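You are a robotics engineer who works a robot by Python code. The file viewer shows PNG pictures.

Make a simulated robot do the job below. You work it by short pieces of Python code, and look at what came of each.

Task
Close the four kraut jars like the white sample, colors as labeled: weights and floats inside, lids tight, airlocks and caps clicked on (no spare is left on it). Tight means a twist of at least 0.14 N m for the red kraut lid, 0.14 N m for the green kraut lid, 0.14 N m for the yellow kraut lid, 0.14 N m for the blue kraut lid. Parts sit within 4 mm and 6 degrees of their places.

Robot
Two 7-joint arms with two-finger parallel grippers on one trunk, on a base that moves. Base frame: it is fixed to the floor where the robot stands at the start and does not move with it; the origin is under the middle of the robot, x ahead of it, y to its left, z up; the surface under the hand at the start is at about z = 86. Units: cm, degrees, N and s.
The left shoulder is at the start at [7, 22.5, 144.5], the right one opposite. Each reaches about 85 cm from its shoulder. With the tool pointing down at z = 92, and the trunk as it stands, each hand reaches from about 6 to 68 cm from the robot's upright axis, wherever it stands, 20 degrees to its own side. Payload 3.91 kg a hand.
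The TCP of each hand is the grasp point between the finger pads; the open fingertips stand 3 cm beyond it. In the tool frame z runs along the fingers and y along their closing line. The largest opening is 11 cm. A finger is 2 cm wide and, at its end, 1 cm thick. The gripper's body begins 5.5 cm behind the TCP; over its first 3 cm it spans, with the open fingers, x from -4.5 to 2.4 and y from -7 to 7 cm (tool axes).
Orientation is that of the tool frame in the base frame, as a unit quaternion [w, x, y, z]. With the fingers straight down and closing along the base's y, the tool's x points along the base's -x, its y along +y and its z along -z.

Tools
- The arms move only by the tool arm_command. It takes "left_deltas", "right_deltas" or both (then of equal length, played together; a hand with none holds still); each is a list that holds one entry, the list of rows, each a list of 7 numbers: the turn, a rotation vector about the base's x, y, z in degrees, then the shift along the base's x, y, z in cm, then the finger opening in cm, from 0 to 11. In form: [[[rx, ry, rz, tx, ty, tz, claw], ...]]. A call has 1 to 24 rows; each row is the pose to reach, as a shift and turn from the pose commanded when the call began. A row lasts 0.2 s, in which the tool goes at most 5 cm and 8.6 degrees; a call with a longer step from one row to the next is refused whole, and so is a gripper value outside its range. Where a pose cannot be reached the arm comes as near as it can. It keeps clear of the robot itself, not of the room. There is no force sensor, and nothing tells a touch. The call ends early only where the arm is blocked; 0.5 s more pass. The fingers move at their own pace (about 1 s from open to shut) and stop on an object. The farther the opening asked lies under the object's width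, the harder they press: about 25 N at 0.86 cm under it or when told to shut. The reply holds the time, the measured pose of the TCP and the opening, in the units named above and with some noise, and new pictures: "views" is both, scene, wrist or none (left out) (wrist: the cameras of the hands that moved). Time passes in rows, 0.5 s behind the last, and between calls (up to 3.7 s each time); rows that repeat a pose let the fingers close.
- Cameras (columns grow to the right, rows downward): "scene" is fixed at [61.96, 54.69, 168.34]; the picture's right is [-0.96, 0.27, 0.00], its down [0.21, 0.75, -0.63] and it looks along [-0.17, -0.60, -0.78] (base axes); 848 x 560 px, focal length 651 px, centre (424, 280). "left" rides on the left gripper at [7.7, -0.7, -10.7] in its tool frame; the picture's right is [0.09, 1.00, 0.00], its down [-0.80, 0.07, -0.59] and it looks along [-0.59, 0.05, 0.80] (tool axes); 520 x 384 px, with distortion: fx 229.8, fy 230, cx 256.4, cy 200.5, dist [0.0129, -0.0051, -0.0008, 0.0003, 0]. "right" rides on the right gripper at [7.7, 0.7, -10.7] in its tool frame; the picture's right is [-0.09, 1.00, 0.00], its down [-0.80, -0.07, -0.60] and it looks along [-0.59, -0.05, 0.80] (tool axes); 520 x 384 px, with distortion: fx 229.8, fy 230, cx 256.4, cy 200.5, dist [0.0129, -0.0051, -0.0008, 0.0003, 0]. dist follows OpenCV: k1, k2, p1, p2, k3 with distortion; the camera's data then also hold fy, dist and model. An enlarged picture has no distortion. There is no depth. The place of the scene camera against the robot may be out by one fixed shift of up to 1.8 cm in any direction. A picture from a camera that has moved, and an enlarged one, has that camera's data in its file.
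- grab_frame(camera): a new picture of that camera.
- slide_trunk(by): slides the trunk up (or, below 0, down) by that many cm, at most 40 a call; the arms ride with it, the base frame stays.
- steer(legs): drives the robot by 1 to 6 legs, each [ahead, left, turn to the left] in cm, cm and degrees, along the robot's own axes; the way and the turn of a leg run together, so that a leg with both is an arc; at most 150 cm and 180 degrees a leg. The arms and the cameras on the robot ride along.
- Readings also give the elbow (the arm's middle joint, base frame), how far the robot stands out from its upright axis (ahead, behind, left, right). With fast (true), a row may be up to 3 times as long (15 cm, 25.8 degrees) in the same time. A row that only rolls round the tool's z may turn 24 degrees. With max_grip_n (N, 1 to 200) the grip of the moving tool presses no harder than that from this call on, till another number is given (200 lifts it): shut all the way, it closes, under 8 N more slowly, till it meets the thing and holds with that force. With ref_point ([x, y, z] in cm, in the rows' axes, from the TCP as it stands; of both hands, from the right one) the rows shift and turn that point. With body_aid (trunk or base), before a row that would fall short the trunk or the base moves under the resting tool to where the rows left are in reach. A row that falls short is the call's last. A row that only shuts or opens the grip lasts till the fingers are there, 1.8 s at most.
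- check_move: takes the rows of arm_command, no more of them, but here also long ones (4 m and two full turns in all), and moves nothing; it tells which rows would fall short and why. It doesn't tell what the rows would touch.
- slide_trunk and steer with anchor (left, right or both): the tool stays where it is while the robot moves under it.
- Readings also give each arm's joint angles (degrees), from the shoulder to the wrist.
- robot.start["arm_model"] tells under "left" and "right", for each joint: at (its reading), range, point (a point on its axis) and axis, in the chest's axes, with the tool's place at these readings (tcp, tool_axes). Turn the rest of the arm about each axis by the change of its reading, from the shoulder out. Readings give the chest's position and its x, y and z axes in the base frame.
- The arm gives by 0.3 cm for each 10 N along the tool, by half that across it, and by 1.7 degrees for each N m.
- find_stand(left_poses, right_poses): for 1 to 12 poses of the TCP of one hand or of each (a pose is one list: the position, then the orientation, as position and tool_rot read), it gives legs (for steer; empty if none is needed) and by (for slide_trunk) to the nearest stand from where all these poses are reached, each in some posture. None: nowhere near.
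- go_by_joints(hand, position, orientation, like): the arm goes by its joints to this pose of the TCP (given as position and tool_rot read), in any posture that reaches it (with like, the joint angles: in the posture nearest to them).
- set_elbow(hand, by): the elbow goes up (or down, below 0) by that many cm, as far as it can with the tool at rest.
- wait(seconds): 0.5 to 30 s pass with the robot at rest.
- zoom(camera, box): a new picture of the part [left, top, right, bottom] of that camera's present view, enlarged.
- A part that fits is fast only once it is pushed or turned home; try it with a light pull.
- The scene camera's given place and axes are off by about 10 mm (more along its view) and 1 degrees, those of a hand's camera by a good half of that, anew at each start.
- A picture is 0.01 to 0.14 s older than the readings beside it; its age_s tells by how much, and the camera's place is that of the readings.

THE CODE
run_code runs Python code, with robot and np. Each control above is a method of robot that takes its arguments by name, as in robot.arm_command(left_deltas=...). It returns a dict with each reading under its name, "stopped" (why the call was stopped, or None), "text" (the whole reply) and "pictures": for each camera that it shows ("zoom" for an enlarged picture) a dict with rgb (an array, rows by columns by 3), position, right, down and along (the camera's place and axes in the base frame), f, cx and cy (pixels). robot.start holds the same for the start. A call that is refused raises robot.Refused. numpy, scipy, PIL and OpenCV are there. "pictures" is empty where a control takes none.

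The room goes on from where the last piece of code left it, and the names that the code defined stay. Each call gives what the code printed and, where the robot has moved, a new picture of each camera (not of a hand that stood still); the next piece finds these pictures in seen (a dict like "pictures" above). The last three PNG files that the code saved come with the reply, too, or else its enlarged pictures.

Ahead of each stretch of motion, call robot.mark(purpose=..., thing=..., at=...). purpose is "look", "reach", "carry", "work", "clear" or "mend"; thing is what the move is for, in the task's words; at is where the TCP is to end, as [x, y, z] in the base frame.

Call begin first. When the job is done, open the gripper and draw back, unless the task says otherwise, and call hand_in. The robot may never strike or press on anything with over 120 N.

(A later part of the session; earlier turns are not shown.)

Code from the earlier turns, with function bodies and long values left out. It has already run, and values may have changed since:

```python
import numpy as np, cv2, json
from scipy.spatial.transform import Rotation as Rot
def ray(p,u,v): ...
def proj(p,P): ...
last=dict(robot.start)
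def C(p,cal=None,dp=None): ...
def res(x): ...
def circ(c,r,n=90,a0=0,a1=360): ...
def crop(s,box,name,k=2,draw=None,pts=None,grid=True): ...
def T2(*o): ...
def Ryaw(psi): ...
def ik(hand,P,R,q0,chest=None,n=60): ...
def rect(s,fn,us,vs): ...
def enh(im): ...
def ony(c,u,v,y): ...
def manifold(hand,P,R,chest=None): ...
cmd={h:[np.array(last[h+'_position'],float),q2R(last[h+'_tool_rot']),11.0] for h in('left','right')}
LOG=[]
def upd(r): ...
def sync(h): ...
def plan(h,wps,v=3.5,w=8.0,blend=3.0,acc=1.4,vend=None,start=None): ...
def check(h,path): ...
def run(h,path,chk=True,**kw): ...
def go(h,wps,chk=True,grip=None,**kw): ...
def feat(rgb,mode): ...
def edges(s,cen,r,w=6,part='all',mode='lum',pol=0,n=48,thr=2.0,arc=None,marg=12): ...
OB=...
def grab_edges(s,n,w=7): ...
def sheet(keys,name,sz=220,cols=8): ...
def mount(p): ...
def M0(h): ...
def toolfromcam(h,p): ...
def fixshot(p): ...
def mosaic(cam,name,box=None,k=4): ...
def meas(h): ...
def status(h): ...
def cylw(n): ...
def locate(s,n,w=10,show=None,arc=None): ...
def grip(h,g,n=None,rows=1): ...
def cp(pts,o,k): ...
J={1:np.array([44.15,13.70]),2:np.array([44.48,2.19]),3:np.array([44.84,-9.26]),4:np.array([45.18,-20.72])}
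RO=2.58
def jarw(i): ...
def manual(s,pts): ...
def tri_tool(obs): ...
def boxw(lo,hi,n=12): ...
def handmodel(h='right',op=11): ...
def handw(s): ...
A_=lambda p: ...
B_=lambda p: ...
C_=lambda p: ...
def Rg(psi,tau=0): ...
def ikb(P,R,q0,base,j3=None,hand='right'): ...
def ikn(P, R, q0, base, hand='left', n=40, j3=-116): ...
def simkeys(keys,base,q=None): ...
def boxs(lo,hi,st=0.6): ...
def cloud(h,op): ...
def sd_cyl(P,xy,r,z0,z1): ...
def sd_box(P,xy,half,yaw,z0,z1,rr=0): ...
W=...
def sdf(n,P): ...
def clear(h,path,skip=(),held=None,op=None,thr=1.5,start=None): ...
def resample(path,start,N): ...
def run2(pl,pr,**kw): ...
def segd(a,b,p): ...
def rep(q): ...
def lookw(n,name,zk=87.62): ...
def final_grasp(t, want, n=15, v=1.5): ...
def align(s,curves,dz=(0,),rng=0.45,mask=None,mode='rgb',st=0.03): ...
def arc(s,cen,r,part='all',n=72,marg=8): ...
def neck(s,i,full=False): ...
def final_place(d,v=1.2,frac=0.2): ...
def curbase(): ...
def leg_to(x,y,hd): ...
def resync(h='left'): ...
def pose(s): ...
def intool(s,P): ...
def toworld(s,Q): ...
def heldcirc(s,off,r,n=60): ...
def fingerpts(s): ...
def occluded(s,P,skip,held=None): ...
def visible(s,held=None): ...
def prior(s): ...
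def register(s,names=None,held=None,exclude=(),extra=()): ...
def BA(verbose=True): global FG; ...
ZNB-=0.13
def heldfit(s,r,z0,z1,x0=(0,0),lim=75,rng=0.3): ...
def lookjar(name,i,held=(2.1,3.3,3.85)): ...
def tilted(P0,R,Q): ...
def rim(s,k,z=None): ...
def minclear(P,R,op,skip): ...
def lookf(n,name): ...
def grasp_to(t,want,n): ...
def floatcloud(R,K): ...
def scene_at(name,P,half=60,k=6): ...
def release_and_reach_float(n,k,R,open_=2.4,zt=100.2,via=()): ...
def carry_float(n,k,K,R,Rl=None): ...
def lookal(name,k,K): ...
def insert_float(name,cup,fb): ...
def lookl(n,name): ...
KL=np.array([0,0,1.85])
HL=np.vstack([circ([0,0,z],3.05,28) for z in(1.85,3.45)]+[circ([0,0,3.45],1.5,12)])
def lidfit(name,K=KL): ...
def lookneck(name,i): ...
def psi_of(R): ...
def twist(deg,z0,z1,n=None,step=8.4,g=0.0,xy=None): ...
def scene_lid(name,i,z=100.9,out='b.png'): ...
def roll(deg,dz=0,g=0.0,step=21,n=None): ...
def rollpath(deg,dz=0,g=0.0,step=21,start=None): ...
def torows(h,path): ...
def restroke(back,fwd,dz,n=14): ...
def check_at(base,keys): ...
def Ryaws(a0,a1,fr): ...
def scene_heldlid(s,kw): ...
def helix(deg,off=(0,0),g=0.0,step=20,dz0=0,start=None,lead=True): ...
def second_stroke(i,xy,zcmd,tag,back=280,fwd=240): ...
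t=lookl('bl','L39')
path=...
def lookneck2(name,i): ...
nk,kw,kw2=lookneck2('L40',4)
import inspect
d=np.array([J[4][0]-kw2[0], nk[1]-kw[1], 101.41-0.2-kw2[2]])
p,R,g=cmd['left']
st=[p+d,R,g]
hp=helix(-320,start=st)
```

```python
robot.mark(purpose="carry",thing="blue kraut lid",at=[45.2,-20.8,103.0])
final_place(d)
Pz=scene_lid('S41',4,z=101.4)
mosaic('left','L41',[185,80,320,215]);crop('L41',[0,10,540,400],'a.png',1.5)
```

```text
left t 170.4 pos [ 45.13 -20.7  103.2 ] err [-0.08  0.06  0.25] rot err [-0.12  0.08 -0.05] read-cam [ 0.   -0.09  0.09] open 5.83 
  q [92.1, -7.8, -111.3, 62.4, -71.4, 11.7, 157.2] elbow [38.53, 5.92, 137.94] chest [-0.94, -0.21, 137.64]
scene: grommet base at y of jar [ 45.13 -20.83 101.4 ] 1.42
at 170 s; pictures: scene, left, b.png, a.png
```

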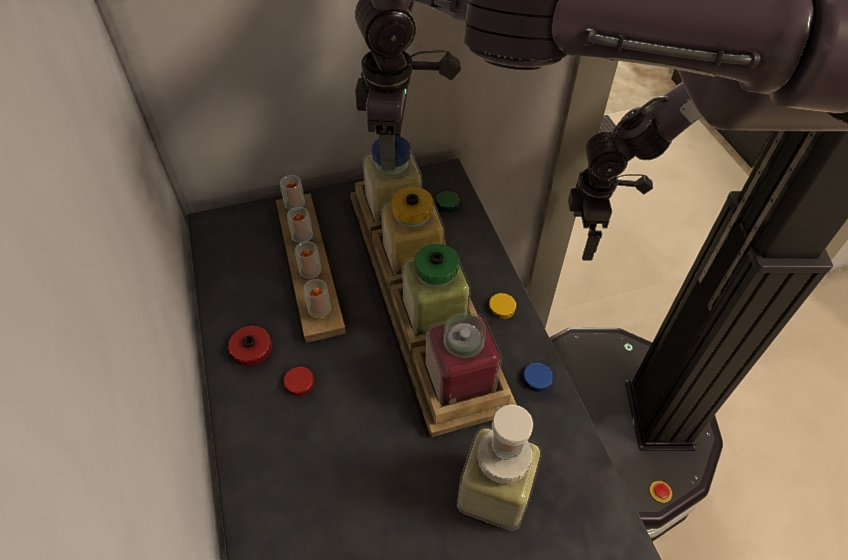

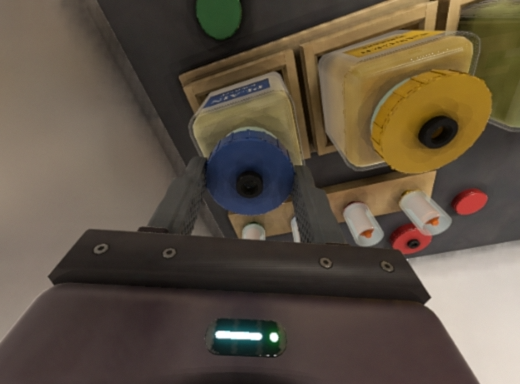

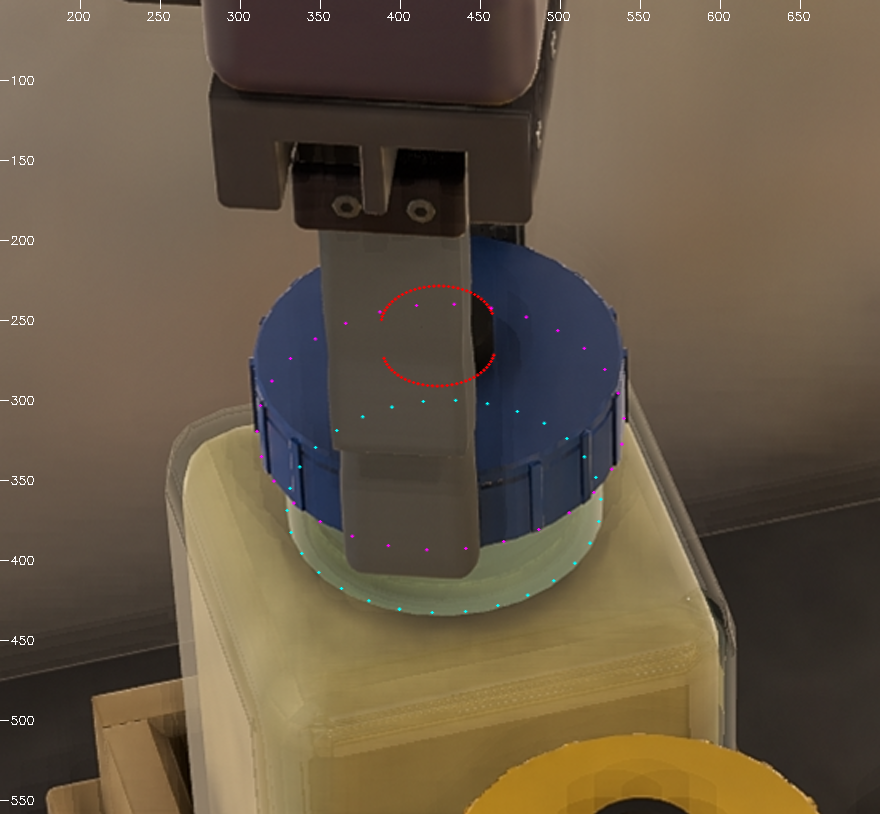

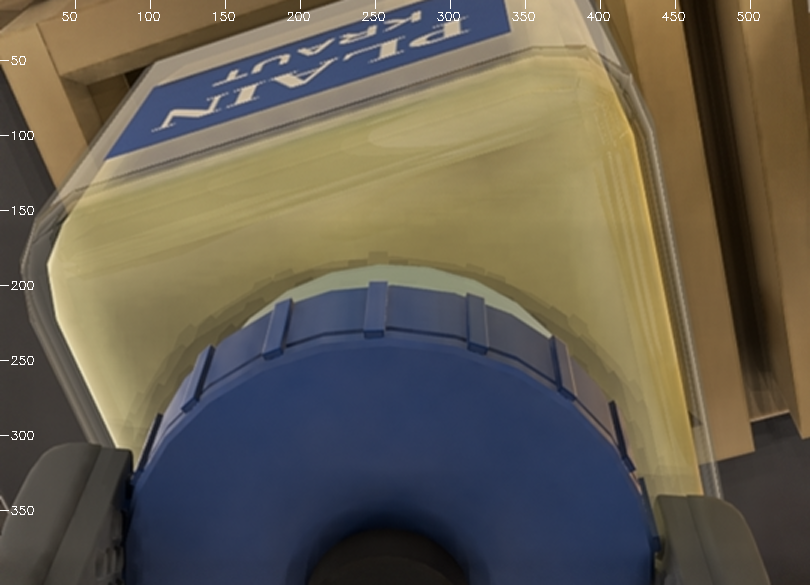

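```python
robot.mark(purpose="work",thing="blue kraut lid",at=[45.15,-20.8,102.7])
run('left',helix(-320),fast=True)
Pz=scene_lid('S42',4,z=101.05)
mosaic('left','L42',[185,80,320,215]);crop('L42',[0,10,540,400],'a.png',1.5)
print(cmd['left'][0])
```

```text
left t 174.4 pos [ 45.18 -20.74 102.8 ] err [-0.04  0.02  0.2 ] rot err [-0.15  0.02 -0.06] read-cam [-0.04 -0.02  0.04] open 5.83 
  q [103.0, -12.3, -129.0, 68.6, -54.0, 26.2, -149.5] elbow [37.0, 4.41, 142.46] chest [-1.04, -0.2, 137.57]
scene: grommet base at y of jar [ 45.14 -20.83 101.03] 3.49
[ 45.21 -20.76 102.6 ]
at 174 s; pictures: scene, left, b.png, a.png
```

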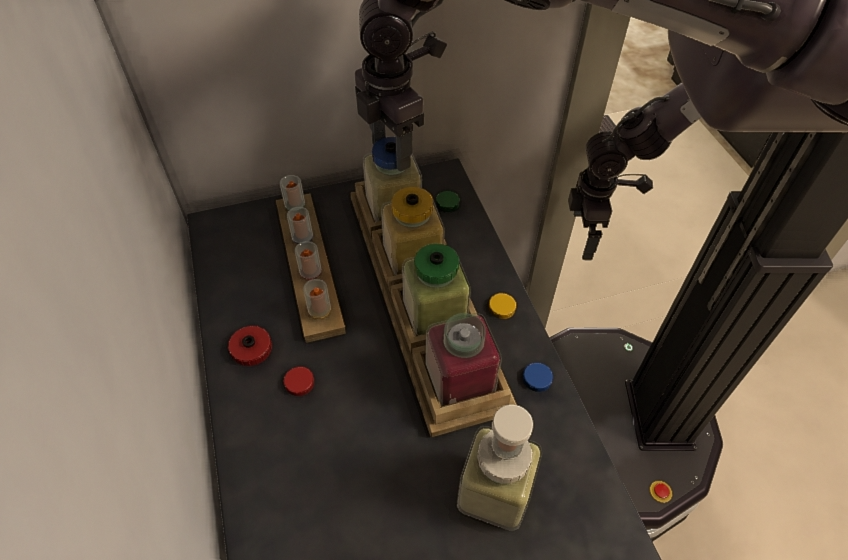

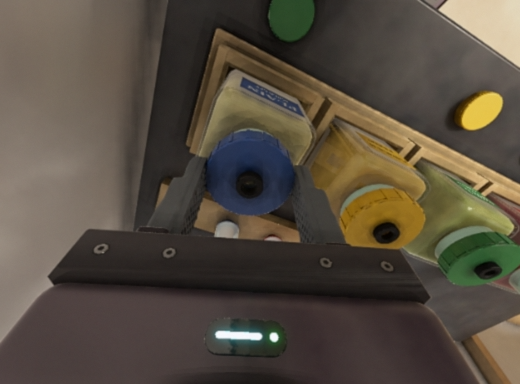

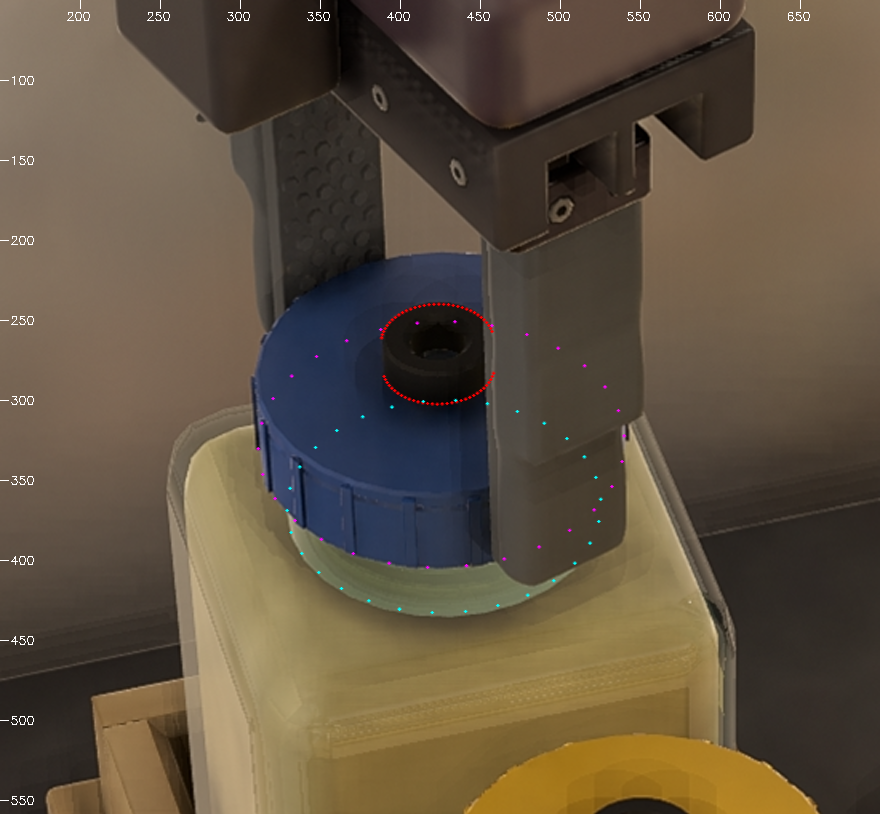

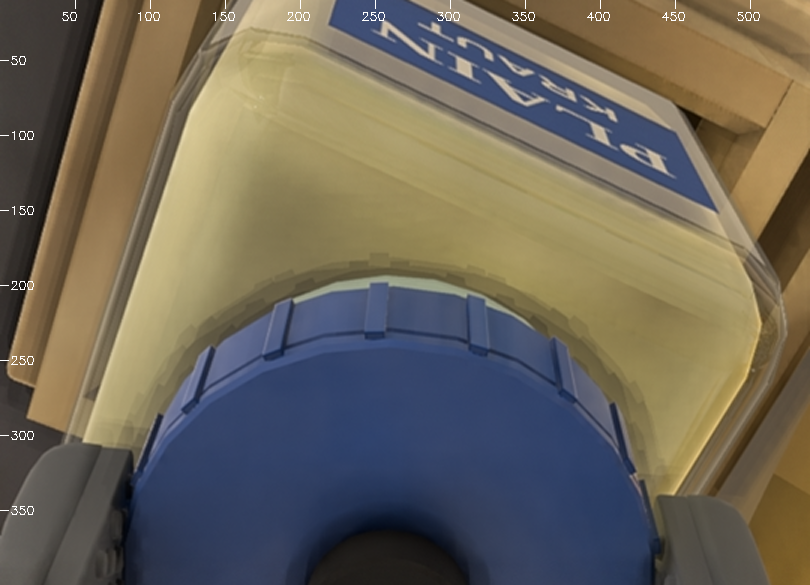

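```python
p,R,_=cmd['left']
hp=helix(280,g=7.3,step=23,start=[np.r_[45.19,-20.79,102.6],R,7.3],lead=False)
clear('left',hp,skip=('neck4','jar4'),op=7.3,thr=3)
second_stroke(4,[45.19,-20.79],102.6,'b')
```

```text
clearance 15 rows {'wall': (1.84, 'cam', 4)}
left t 179.0 pos [ 45.25 -20.71 102.63] err [0.06 0.08 0.03] rot err [ 0.08  0.07 -0.07] read-cam [-0.11  0.13  0.03] open 5.86 
  q [90.5, -7.7, -109.8, 61.5, -72.6, 9.6, 116.1] elbow [38.38, 6.43, 137.24] chest [-0.92, -0.15, 137.61]
left t 182.4 pos [ 45.33 -20.87 102.38] err [ 0.14 -0.08  0.05] rot err [0.14 0.16 0.52] read-cam [-0.28  0.15  0.19] open 5.9 
  q [98.9, -11.1, -124.1, 65.8, -59.9, 22.2, -113.8] elbow [37.52, 4.84, 140.66] chest [-0.96, -0.14, 137.6]
left t 183.8 pos [ 45.19 -20.81 102.34] err [-0.   -0.02  0.01] rot err [0.43 0.02 0.55] read-cam [0.13 0.12 0.08] open 5.89 
  q [101.4, -12.4, -127.5, 67.0, -56.5, 25.2, -140.8] elbow [37.07, 4.51, 141.57] chest [-1.04, -0.04, 137.41]
scene: grommet base at y of jar [ 45.15 -20.83 100.81] 3.97
at 184 s; pictures: scene, left, a.png, b.png
```

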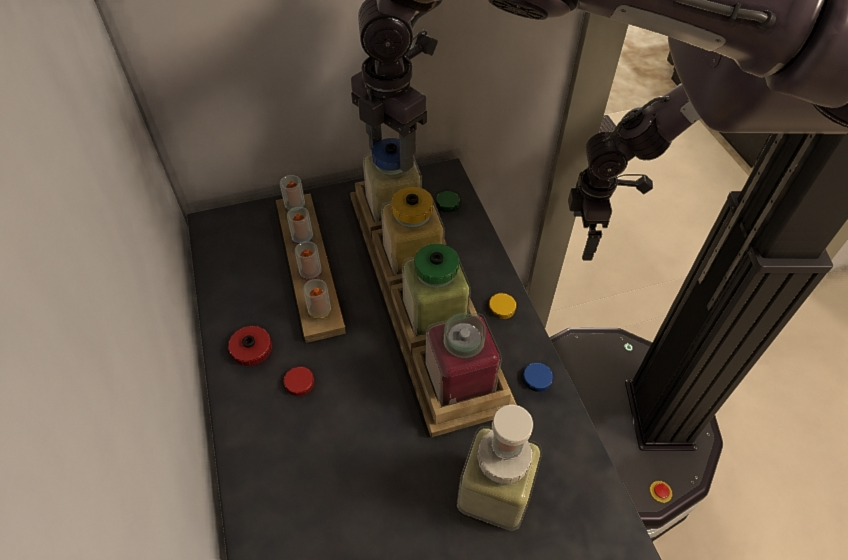

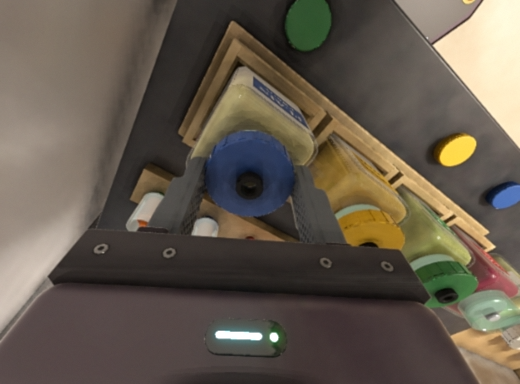

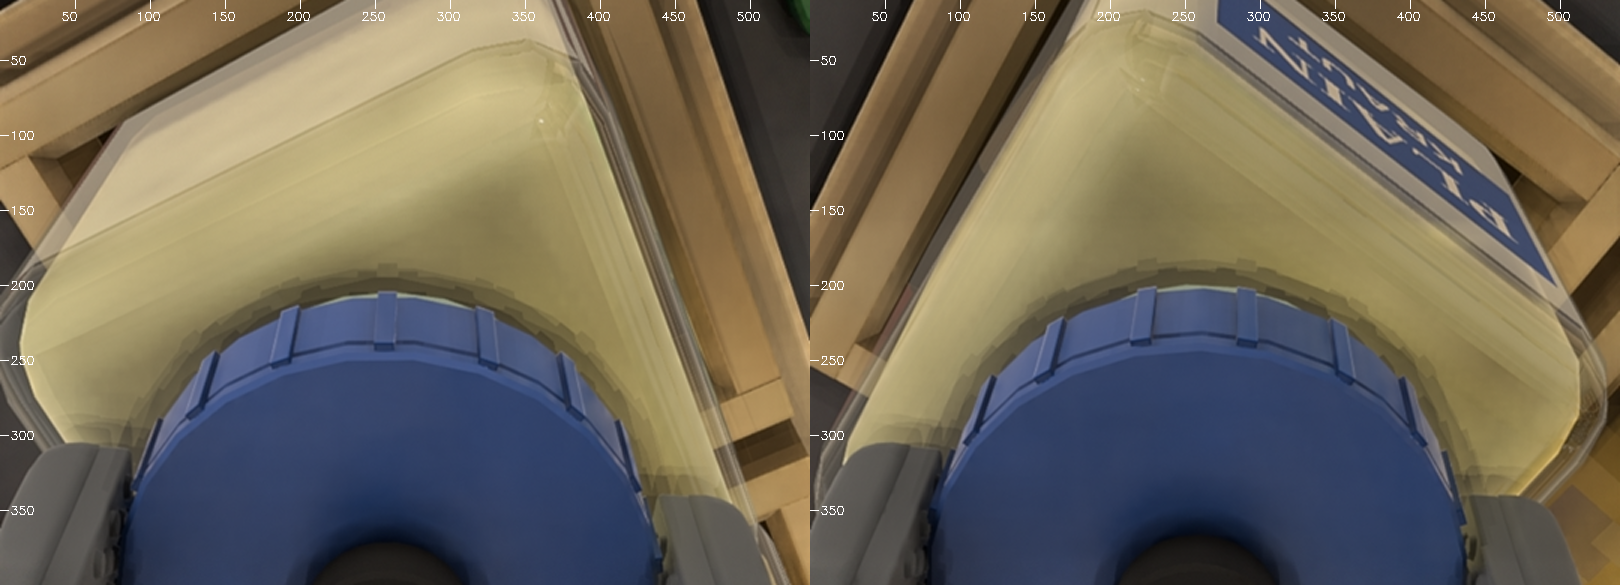

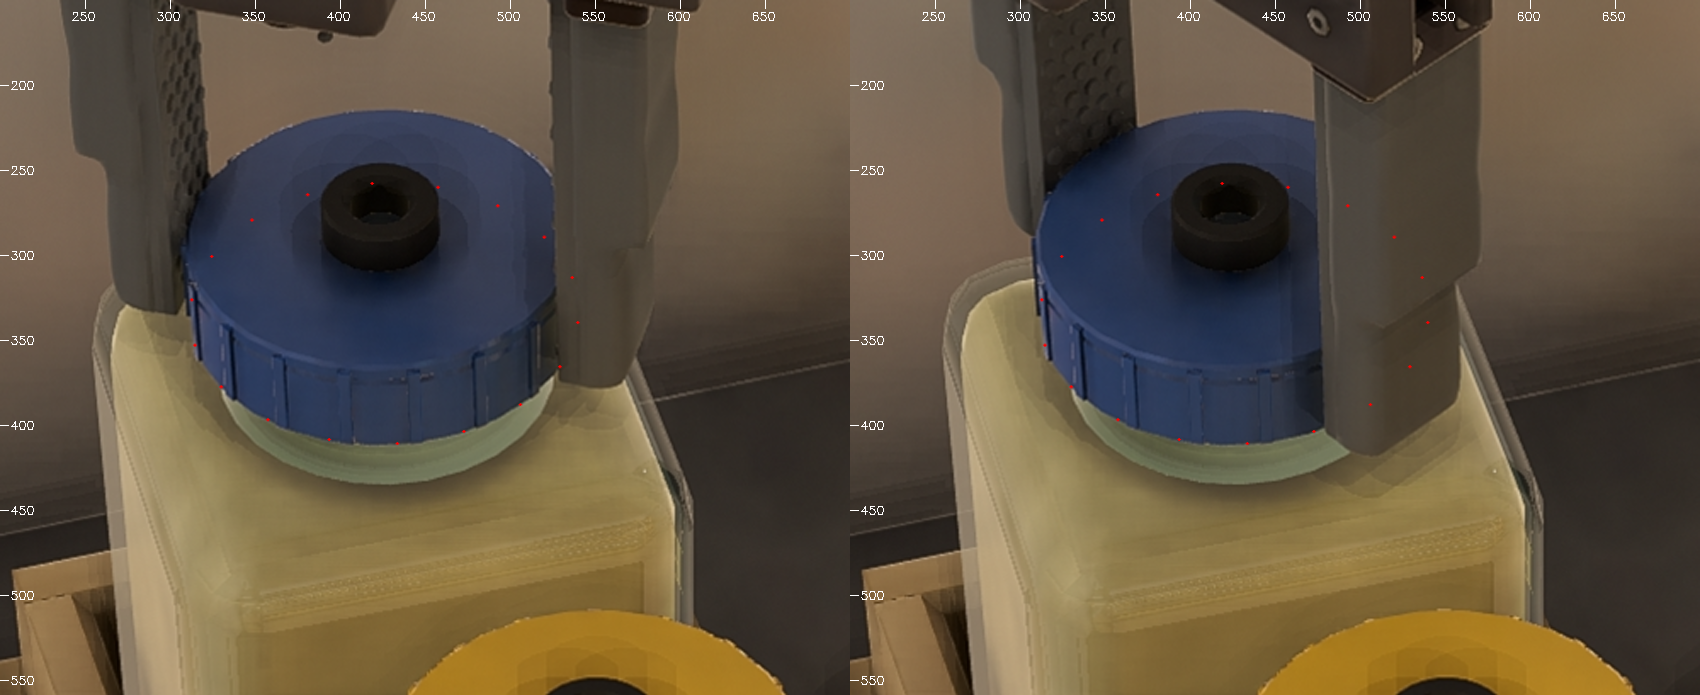

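```python
W['neck4']=('c',J[4],3.05,98,100.8);W['grom4']=('c',J[4],0.9,100,101.35)
for k,v in last.items():
    if k!='text': print(k,v)
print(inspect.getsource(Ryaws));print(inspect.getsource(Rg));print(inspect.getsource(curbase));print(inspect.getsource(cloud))
print(W);print(OB)
```

```text
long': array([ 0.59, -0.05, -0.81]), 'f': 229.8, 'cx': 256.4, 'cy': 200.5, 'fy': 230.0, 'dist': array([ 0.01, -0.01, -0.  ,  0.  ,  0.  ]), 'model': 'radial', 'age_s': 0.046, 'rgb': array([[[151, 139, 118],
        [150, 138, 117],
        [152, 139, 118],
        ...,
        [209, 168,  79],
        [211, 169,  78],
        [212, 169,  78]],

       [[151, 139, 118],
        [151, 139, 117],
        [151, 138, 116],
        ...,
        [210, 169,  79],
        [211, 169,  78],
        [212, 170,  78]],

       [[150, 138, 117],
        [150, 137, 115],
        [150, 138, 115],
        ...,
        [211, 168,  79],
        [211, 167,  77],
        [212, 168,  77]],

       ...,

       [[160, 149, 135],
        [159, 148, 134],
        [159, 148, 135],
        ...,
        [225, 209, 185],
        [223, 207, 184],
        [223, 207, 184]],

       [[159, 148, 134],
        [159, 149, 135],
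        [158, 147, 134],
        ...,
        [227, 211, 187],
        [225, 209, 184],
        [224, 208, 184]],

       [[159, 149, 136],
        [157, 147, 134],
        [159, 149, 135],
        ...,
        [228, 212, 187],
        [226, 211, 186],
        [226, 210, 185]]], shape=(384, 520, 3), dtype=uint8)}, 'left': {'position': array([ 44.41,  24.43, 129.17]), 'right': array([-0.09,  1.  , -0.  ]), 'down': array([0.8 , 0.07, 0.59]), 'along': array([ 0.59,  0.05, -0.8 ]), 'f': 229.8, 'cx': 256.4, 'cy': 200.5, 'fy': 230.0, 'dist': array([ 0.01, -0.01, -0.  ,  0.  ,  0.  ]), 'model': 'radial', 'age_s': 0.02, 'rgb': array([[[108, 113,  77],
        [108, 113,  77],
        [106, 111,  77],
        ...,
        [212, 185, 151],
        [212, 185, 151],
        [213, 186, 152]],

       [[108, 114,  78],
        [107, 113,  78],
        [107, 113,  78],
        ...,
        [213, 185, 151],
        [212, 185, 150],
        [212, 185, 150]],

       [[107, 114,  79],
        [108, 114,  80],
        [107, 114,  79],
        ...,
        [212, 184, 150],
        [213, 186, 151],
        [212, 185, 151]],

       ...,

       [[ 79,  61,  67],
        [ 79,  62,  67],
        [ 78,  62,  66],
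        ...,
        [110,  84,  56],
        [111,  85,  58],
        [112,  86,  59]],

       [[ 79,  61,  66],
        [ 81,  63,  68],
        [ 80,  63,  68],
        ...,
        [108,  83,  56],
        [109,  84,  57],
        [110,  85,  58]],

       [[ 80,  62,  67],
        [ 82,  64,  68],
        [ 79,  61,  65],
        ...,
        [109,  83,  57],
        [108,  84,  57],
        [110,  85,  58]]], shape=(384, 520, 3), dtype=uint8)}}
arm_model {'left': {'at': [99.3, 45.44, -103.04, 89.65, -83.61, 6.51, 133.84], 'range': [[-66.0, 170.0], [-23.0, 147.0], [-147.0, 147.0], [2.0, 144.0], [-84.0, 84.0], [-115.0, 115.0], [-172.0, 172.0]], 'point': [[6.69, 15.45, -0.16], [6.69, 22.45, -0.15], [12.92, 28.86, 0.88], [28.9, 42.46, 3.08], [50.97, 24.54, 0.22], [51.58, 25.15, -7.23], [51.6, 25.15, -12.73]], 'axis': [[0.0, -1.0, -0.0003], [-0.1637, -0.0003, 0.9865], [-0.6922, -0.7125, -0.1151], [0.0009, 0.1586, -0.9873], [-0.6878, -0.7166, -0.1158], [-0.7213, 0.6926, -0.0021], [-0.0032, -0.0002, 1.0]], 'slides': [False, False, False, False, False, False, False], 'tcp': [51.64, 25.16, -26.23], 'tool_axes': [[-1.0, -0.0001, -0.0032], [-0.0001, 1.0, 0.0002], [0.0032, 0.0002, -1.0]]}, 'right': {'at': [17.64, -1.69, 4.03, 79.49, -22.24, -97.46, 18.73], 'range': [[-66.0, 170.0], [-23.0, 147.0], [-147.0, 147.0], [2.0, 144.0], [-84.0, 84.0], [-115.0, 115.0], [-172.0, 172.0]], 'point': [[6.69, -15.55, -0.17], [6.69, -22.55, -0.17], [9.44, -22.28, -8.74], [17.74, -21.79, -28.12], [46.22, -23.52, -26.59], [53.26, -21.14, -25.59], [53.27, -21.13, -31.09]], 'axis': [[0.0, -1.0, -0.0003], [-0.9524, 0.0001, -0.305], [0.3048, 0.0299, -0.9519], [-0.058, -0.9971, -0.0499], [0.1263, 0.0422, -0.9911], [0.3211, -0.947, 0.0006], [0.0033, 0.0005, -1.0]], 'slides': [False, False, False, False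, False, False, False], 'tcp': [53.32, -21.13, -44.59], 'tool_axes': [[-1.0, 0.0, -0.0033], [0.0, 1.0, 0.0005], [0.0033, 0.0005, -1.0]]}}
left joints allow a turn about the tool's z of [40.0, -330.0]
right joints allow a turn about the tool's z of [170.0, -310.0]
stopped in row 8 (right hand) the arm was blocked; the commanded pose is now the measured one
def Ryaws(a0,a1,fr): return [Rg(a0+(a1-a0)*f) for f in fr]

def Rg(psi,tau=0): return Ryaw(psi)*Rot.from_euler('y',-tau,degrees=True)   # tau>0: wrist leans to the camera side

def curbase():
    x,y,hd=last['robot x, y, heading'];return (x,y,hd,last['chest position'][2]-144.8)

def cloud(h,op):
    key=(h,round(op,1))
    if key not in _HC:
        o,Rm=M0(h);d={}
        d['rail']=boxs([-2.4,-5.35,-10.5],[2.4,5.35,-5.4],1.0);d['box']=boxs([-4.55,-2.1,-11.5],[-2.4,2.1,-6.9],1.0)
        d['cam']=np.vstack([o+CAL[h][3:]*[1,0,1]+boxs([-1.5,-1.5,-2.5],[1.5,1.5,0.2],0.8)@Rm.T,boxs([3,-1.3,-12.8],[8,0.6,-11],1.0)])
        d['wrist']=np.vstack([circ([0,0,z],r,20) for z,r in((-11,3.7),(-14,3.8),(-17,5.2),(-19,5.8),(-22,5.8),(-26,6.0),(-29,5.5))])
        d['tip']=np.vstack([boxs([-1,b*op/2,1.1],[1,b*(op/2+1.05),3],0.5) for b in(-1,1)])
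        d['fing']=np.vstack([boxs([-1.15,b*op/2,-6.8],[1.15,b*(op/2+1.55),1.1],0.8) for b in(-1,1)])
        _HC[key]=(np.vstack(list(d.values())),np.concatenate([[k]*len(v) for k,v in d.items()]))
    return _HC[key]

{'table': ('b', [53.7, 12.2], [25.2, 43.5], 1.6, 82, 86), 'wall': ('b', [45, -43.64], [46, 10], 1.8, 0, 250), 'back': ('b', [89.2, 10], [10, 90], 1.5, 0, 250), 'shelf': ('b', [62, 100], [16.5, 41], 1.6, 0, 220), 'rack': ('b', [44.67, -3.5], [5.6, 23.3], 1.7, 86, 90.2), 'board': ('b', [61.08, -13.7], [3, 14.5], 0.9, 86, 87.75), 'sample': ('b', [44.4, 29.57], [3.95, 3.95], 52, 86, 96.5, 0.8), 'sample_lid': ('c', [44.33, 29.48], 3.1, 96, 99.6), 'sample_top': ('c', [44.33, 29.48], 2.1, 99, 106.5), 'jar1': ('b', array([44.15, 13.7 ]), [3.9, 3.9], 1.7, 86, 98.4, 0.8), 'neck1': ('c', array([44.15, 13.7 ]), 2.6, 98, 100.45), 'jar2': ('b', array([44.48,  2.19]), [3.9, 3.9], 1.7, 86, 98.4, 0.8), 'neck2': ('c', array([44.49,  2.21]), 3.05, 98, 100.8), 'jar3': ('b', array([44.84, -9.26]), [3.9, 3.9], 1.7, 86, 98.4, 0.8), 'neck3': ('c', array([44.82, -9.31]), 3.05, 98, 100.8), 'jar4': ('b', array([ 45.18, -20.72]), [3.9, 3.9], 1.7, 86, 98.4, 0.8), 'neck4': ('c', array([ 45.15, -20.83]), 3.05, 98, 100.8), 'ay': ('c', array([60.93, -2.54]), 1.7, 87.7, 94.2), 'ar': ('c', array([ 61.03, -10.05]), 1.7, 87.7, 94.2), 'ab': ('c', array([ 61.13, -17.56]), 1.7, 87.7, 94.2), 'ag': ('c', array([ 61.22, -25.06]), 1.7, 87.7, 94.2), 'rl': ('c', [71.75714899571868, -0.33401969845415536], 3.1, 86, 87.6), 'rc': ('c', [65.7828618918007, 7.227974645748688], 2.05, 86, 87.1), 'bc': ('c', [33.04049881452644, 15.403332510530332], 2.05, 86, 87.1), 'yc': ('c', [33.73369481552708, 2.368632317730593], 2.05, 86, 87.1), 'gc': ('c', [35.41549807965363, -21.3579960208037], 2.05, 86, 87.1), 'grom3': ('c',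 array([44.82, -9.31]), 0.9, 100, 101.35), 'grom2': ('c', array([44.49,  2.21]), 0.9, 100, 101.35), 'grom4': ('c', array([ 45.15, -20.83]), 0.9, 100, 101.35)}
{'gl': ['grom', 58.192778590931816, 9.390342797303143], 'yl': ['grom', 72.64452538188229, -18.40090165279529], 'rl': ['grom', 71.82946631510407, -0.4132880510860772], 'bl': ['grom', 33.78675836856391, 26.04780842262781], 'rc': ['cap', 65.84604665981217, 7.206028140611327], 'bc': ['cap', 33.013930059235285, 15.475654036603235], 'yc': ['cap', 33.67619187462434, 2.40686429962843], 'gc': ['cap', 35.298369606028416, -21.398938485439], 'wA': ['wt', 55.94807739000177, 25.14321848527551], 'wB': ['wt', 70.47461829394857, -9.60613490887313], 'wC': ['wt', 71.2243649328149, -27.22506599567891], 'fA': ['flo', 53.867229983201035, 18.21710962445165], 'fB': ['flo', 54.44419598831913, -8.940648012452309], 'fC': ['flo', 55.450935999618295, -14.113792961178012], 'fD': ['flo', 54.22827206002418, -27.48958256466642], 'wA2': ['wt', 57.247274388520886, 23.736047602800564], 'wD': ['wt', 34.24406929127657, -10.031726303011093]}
at 184 s; pictures: none, as the robot has not moved
```

```python
for k,v in last.items():
    if k not in('text','arm_model') and not isinstance(v,dict): print(k,v)
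cb=curbase();print(cb)
def ride(P,b0,b1):
    Q=Rot.from_euler('z',b1[2]-b0[2],degrees=True);return Q.apply(np.array(P)-[b0[0],b0[1],0])+[b1[0],b1[1],0]
B=(7,-0.5,-20)
print('right tcp',ride(last['right_position'],cb,B),'elbow',ride(last['right_elbow'],cb,B))
print(psi_of(cmd['left'][1]))
```

```text
stopped None
clock 183.8
left_position [45.32, -20.69, 102.42]
left_tool_rot [0.001, -0.263, 0.965, 0.003]
left_opening 5.89
left_joint angles [101.4, -12.4, -127.5, 67.0, -56.5, 25.2, -140.8]
left_elbow [37.07, 4.51, 141.57]
right_position [5.11, -22.49, 70.3]
right_tool_rot [-0.001, 0.135, 0.991, 0.001]
right_opening 11.01
right_joint angles [-45.9, -0.3, -4.8, 93.5, 5.6, -47.6, -1.0]
right_elbow [-19.98, -17.85, 114.91]
trunk travel left (down, up) [-86.8, 7.2]
robot x, y, heading [-1.06, 0.08, -15.4]
stands out [55.8, 26.5, 29.0, 28.1]
chest position [-1.04, -0.04, 137.41]
chest axes [[0.9635, -0.2676, -0.0008], [0.2676, 0.9635, 0.0002], [0.0007, -0.0004, 1.0]]
left joints allow a turn about the tool's z of [40.0, -330.0]
right joints allow a turn about the tool's z of [170.0, -310.0]
stopped in row 8 (right hand) the arm was blocked; the commanded pose is now the measured one
(-1.06, 0.08, -15.4, -7.390000000000015)
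right tcp [ 11.34 -23.49  70.3 ] elbow [-13.3  -16.85 114.91]
29.99999999999989
at 184 s; pictures: none, as the robot has not moved
```

```python
p,R,g=cmd['left']
Tb=np.array([71.83,-0.41,99.0]);Tc=ride(Tb,B,cb);print(Tc)
Rs=Ryaws(30,339.6,[0.0,0.06,0.35,0.68,1.0])
op=7.8
wp=[(p+[0,0,4.6],Rs[0],op),(p+[1.5,4,5.4],Rs[1],op),([51,-8.5,107.6],Rs[2],op),([57,-1,105],Rs[3],op),(Tc,Rs[4],op)]
path=[(p.copy(),R,op)]+plan('left',wp,v=3.5,w=19,blend=2.5,start=[p,R,op])
clear('left',path,thr=3,op=op);print(check('left',path),len(path))
```

```text
[63.55  5.37 99.  ]
clearance 21 rows {'neck4': (0.82, 'tip', 1), 'jar4': (0.93, 'tip', 0), 'ay': (2.43, 'tip', 20), 'grom4': (2.92, 'tip', 2), 'jar3': (2.97, 'tip', 0)}
every row is in reach 21
at 184 s; pictures: scene
```

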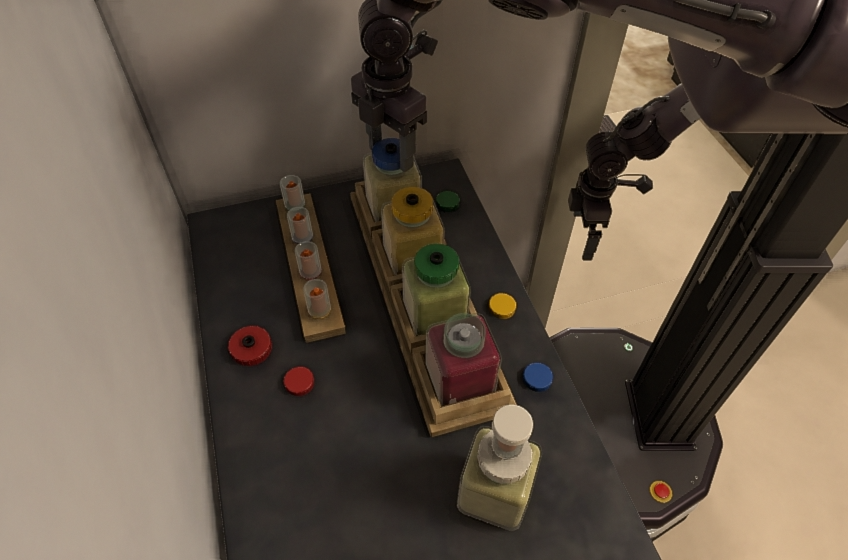

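```python
robot.mark(purpose="clear",thing="blue kraut lid",at=[45.2,-20.8,107.0])
run('left',path[:5],fast=True)
robot.mark(purpose="reach",thing="red kraut lid",at=[71.8,-0.4,91.6])
run('left',path[5:],fast=True)
cb=curbase();leg=leg_to(*B);print(leg)
r=robot.steer(legs=[leg]);upd(r);print(r['stopped'],r['robot x, y, heading'],r['clock'])
nb=curbase()
cmd['left'][0]=ride(cmd['left'][0],cb,nb);cmd['left'][1]=Rot.from_euler('z',nb[2]-cb[2],degrees=True)*cmd['left'][1]
status('left');print(psi_of(cmd['left'][1]))
```

```text
left t 185.7 pos [ 47.13 -16.09 107.82] err [-0.05 -0.24  0.11] rot err [ 0.12 -0.01 -0.04] read-cam [-0.01  0.18  0.01] open 7.78 
  q [106.0, 0.1, -119.6, 77.3, -64.5, 21.8, -117.8] elbow [39.19, 10.31, 144.51] chest [-0.9, -0.24, 137.22]
left t 189.9 pos [63.61  5.33 99.05] err [ 0.05 -0.03  0.05] rot err [-0.25  0.19 -0.18] read-cam [0.02 0.06 0.16] open 7.78 
  q [82.4, 23.3, -102.4, 49.7, -73.8, 4.8, 112.7] elbow [41.62, 21.96, 133.15] chest [-0.91, -0.11, 137.57]
[7.856900680100663, 1.898472645597248, -4.6]
None [6.74, -0.88, -19.8] 191.7
left t 191.7 pos [71.64 -0.31 99.09] err [0.07 0.25 0.09] rot err [-0.18  0.19 -0.29] read-cam [ 0.03  0.2  -0.02] open 7.78 
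  q [82.5, 23.3, -102.4, 49.8, -73.8, 4.7, 112.7] elbow [50.86, 17.74, 133.47] chest [7.05, -0.53, 137.58]
-24.79999999999998
at 192 s; pictures: scene, right, left
```

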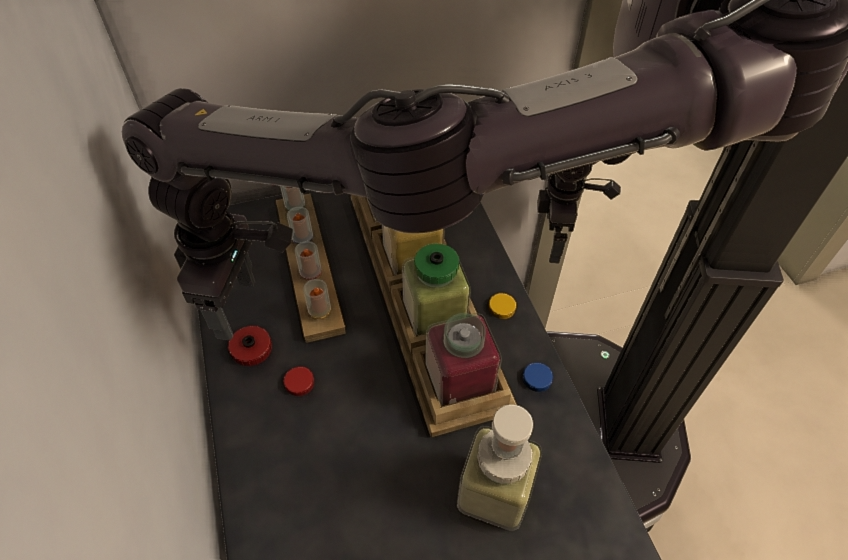

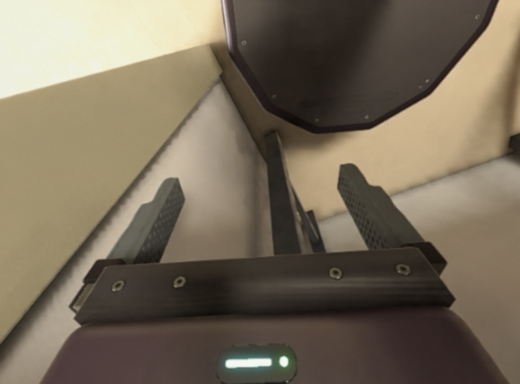

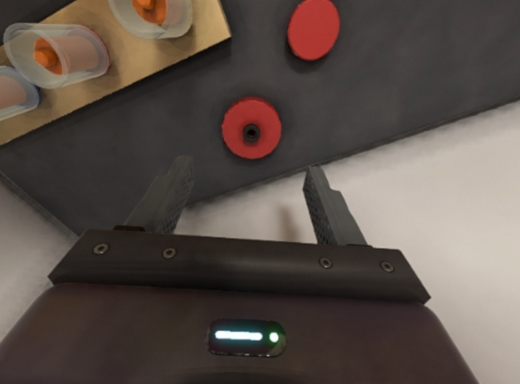

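```python
cmd['left'][0]=cmd['left'][0]+[0.06,0.25,0];
mosaic('left','L43');register('L43',extra=['rl']);locate('L43','rl',3);print(OB['rl'])
p,R,g=cmd['left'];T=np.array([*OB['rl'][1:3],89.2])
path=plan('left',[(T+[0,0,2.4],None,7.8)],v=3)
clear('left',path+[(T,R,7.8)],thr=4,op=7.8,skip=('rl',));print(check('left',path+[(T,R,7.8)]))
```

```text
register L43 dp [-0.01  0.03 -0.05  0.04  0.07  0.01] prior [ 0.    0.04 -0.05  0.01  0.1  -0.01] tcp [71.68 -0.24 99.11] {'rl': 0.3}
rl [71.83 -0.41] n 42 med 0.26
['grom', 71.82884262126272, -0.41182222825659526]
clearance 5 rows {'table': (0.2, 'tip', 4), 'back': (1.7, 'wrist', 3)}
every row is in reach
at 192 s; pictures: scene, 1122_zoom.png, 1123_zoom.png, 1124_zoom.png
```

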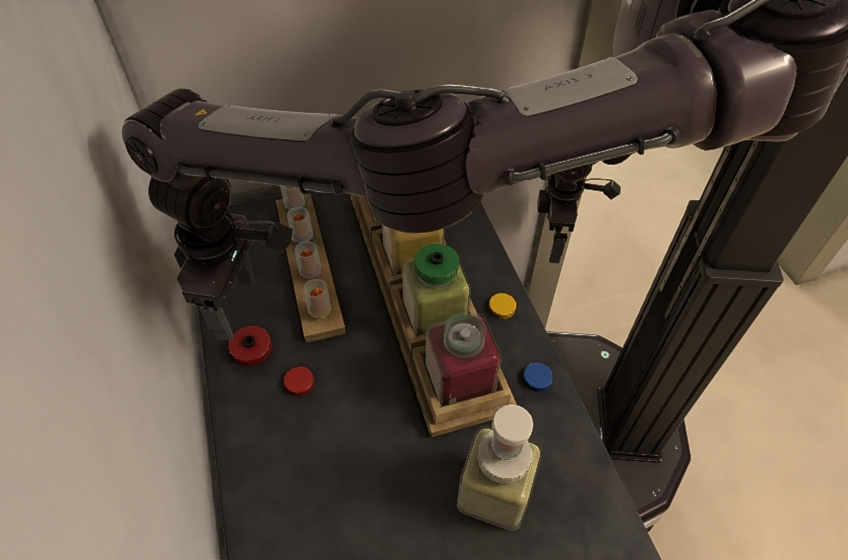

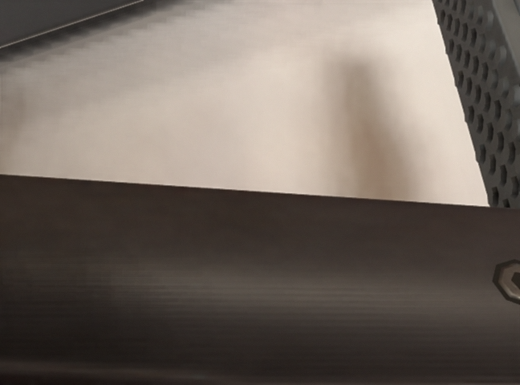

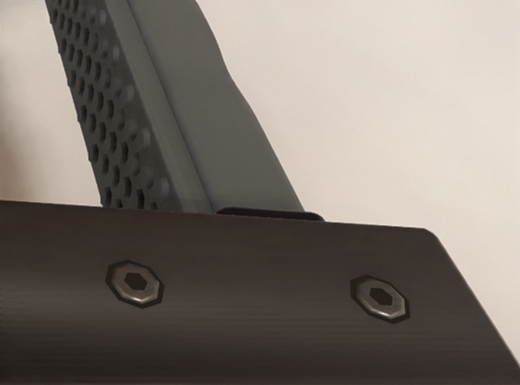

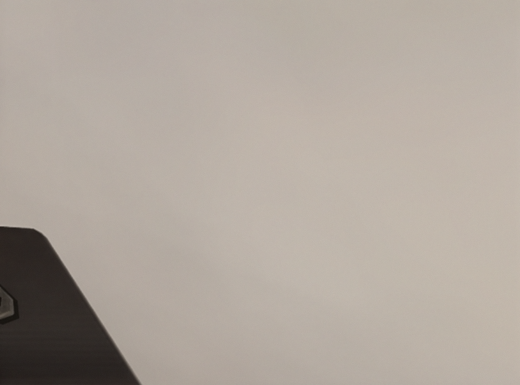

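```python
run('left',path)
t=lookl('rl','L44')
```

```text
left t 192.8 pos [71.97 -0.29 91.62] err [0.14 0.12 0.02] rot err [-0.05  0.33 -0.3 ] read-cam [-0.1   0.07  0.04] open 7.78 
  q [74.4, 15.9, -104.9, 35.1, -66.7, 6.7, 107.3] elbow [49.92, 14.48, 129.01] chest [7.04, -0.63, 137.68]
register L44 dp [-0.07 -0.03 -0.04 -0.05 -0.04  0.02] prior [-0.06 -0.03 -0.04 -0.05  0.03  0.02] tcp [71.92 -0.33 91.64] {'rl': 0.3}
rl [71.82 -0.41] n 42 med 0.25
lid top in tool [ 0.03 -0.1   4.17] outline says [-0.08  0.04  0.  ] 3.85
at 193 s; pictures: scene, left, a.png
```

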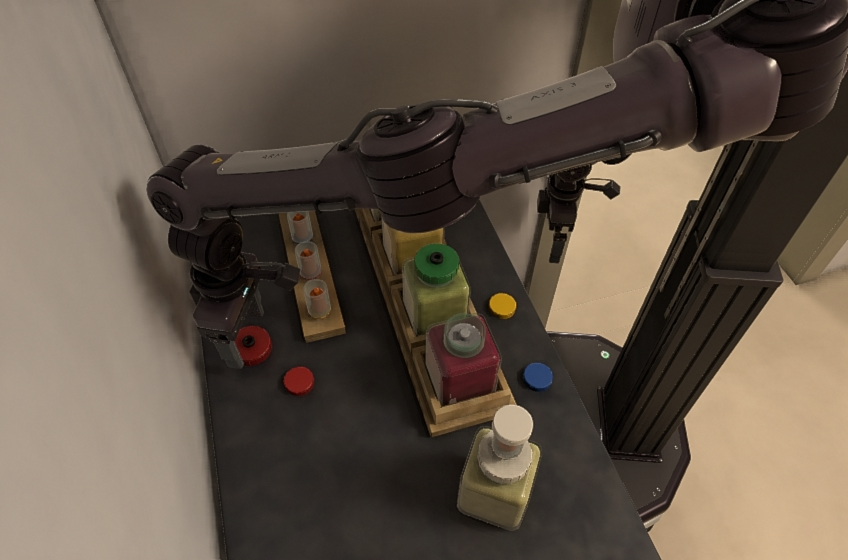

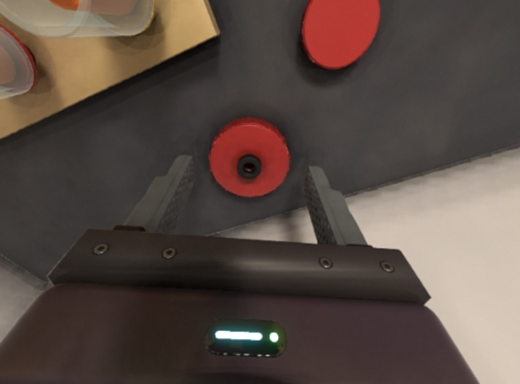

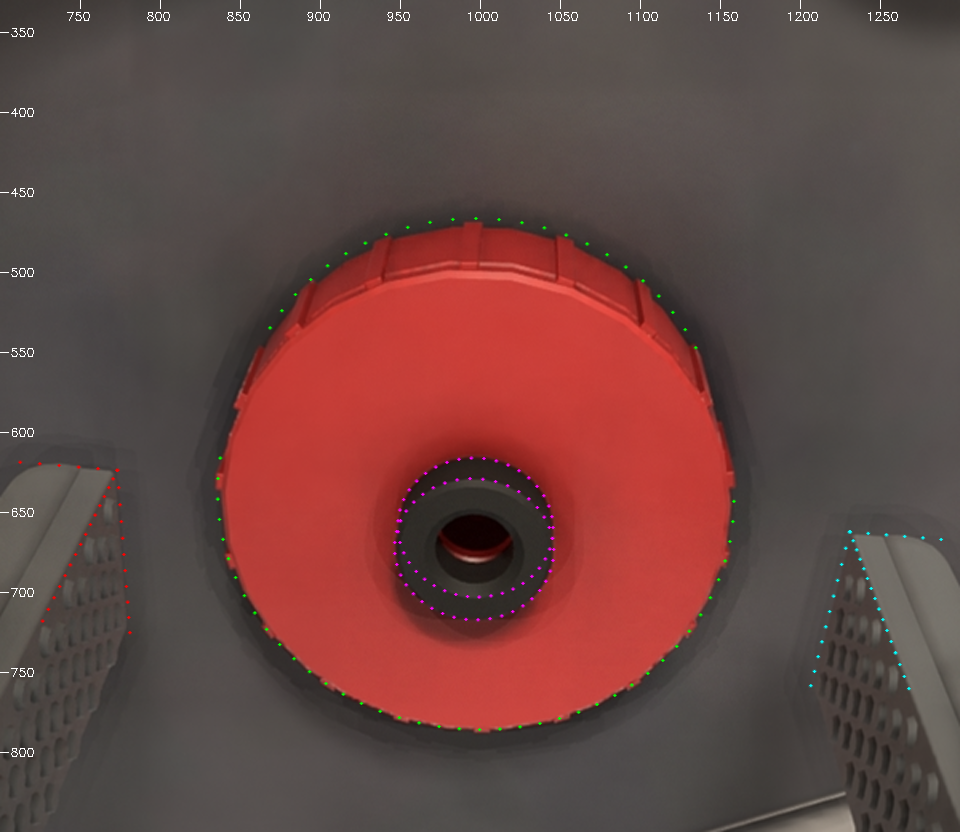

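```python
robot.mark(purpose="reach",thing="red kraut lid",at=[71.8,-0.4,89.3])
grasp_to(t,KL,14)
assert 5.6<last['left_opening']<6.1
W.pop('rl')
p,R,g=cmd['left']
wp=[(p+[-0.5,0.3,4],None,0),([62,8,101],None,0),([52,12.5,106.3],None,0),([J[1][0]+0.8,J[1][1],106.0],None,0),([J[1][0],J[1][1],105.2],None,0)]
path=plan('left',wp,v=3.8,blend=4)
clear('left',path,held=HL,op=5.9,thr=3.5);print(check('left',path),len(path))
```

```text
left t 195.1 pos [71.96 -0.52 89.39] err [ 0.2  -0.04  0.11] rot err [-0.17  0.36 -0.32] read-cam [-0.14  0.11  0.08] open 5.87 
  q [71.6, 11.4, -106.4, 26.8, -64.6, 9.1, 104.9] elbow [49.04, 12.4, 127.59] chest [7.01, -0.61, 137.68]
clearance 13 rows {'table': (0.45, 'held', 0), 'neck1': (1.3, 'held', 12), 'back': (1.85, 'wrist', 0), 'ay': (2.78, 'fing', 3), 'jar1': (3.35, 'held', 12)}
every row is in reach 13
at 195 s; pictures: scene, left
```

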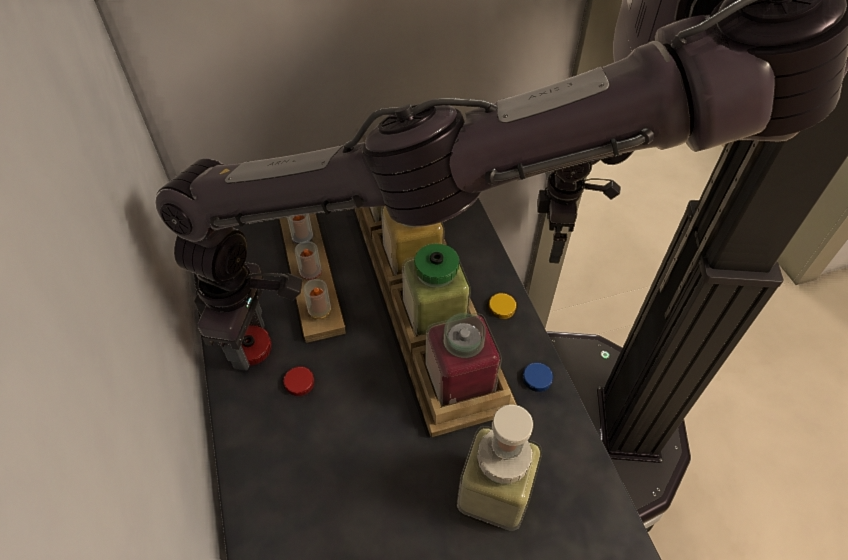

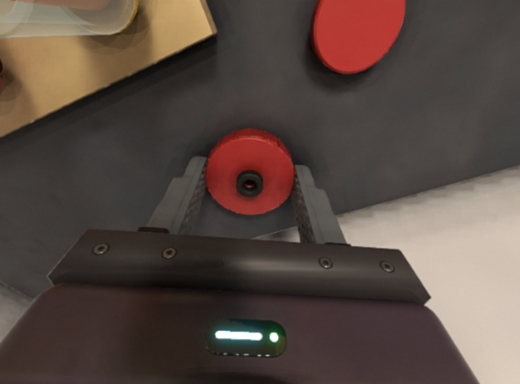

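```python
robot.mark(purpose="carry",thing="red kraut lid",at=[44.15,13.75,105.2])
run('left',path)
nk,kw,kw2=lookneck2('L45',1)
```

```text
left t 198.7 pos [ 44.35  13.75 105.08] err [ 0.19  0.02 -0.12] rot err [-0.15  0.28 -0.37] read-cam [-0.02  0.2   0.2 ] open 5.87 
  q [93.5, 74.7, -109.1, 136.2, -78.1, -10.4, 145.1] elbow [39.94, 41.48, 137.37] chest [6.92, -0.6, 137.7]
register L45 dp [-0.03  0.02 -0.01 -0.07  0.04  0.09] prior [-0.01 -0.01 -0.01 -0.01  0.1   0.1 ] tcp [ 44.28  13.79 105.17] {'yc': 0.5}
neck [44.16 13.74] moved [-0.09 -0.05  0.  ] 5.72 lid top [ 44.21  13.8  103.32] in tool [ 0.06 -0.01  1.85]
lid top by scene [ 44.28  13.8  103.17] 4.11
at 199 s; pictures: scene, left, a.png, b.png
```

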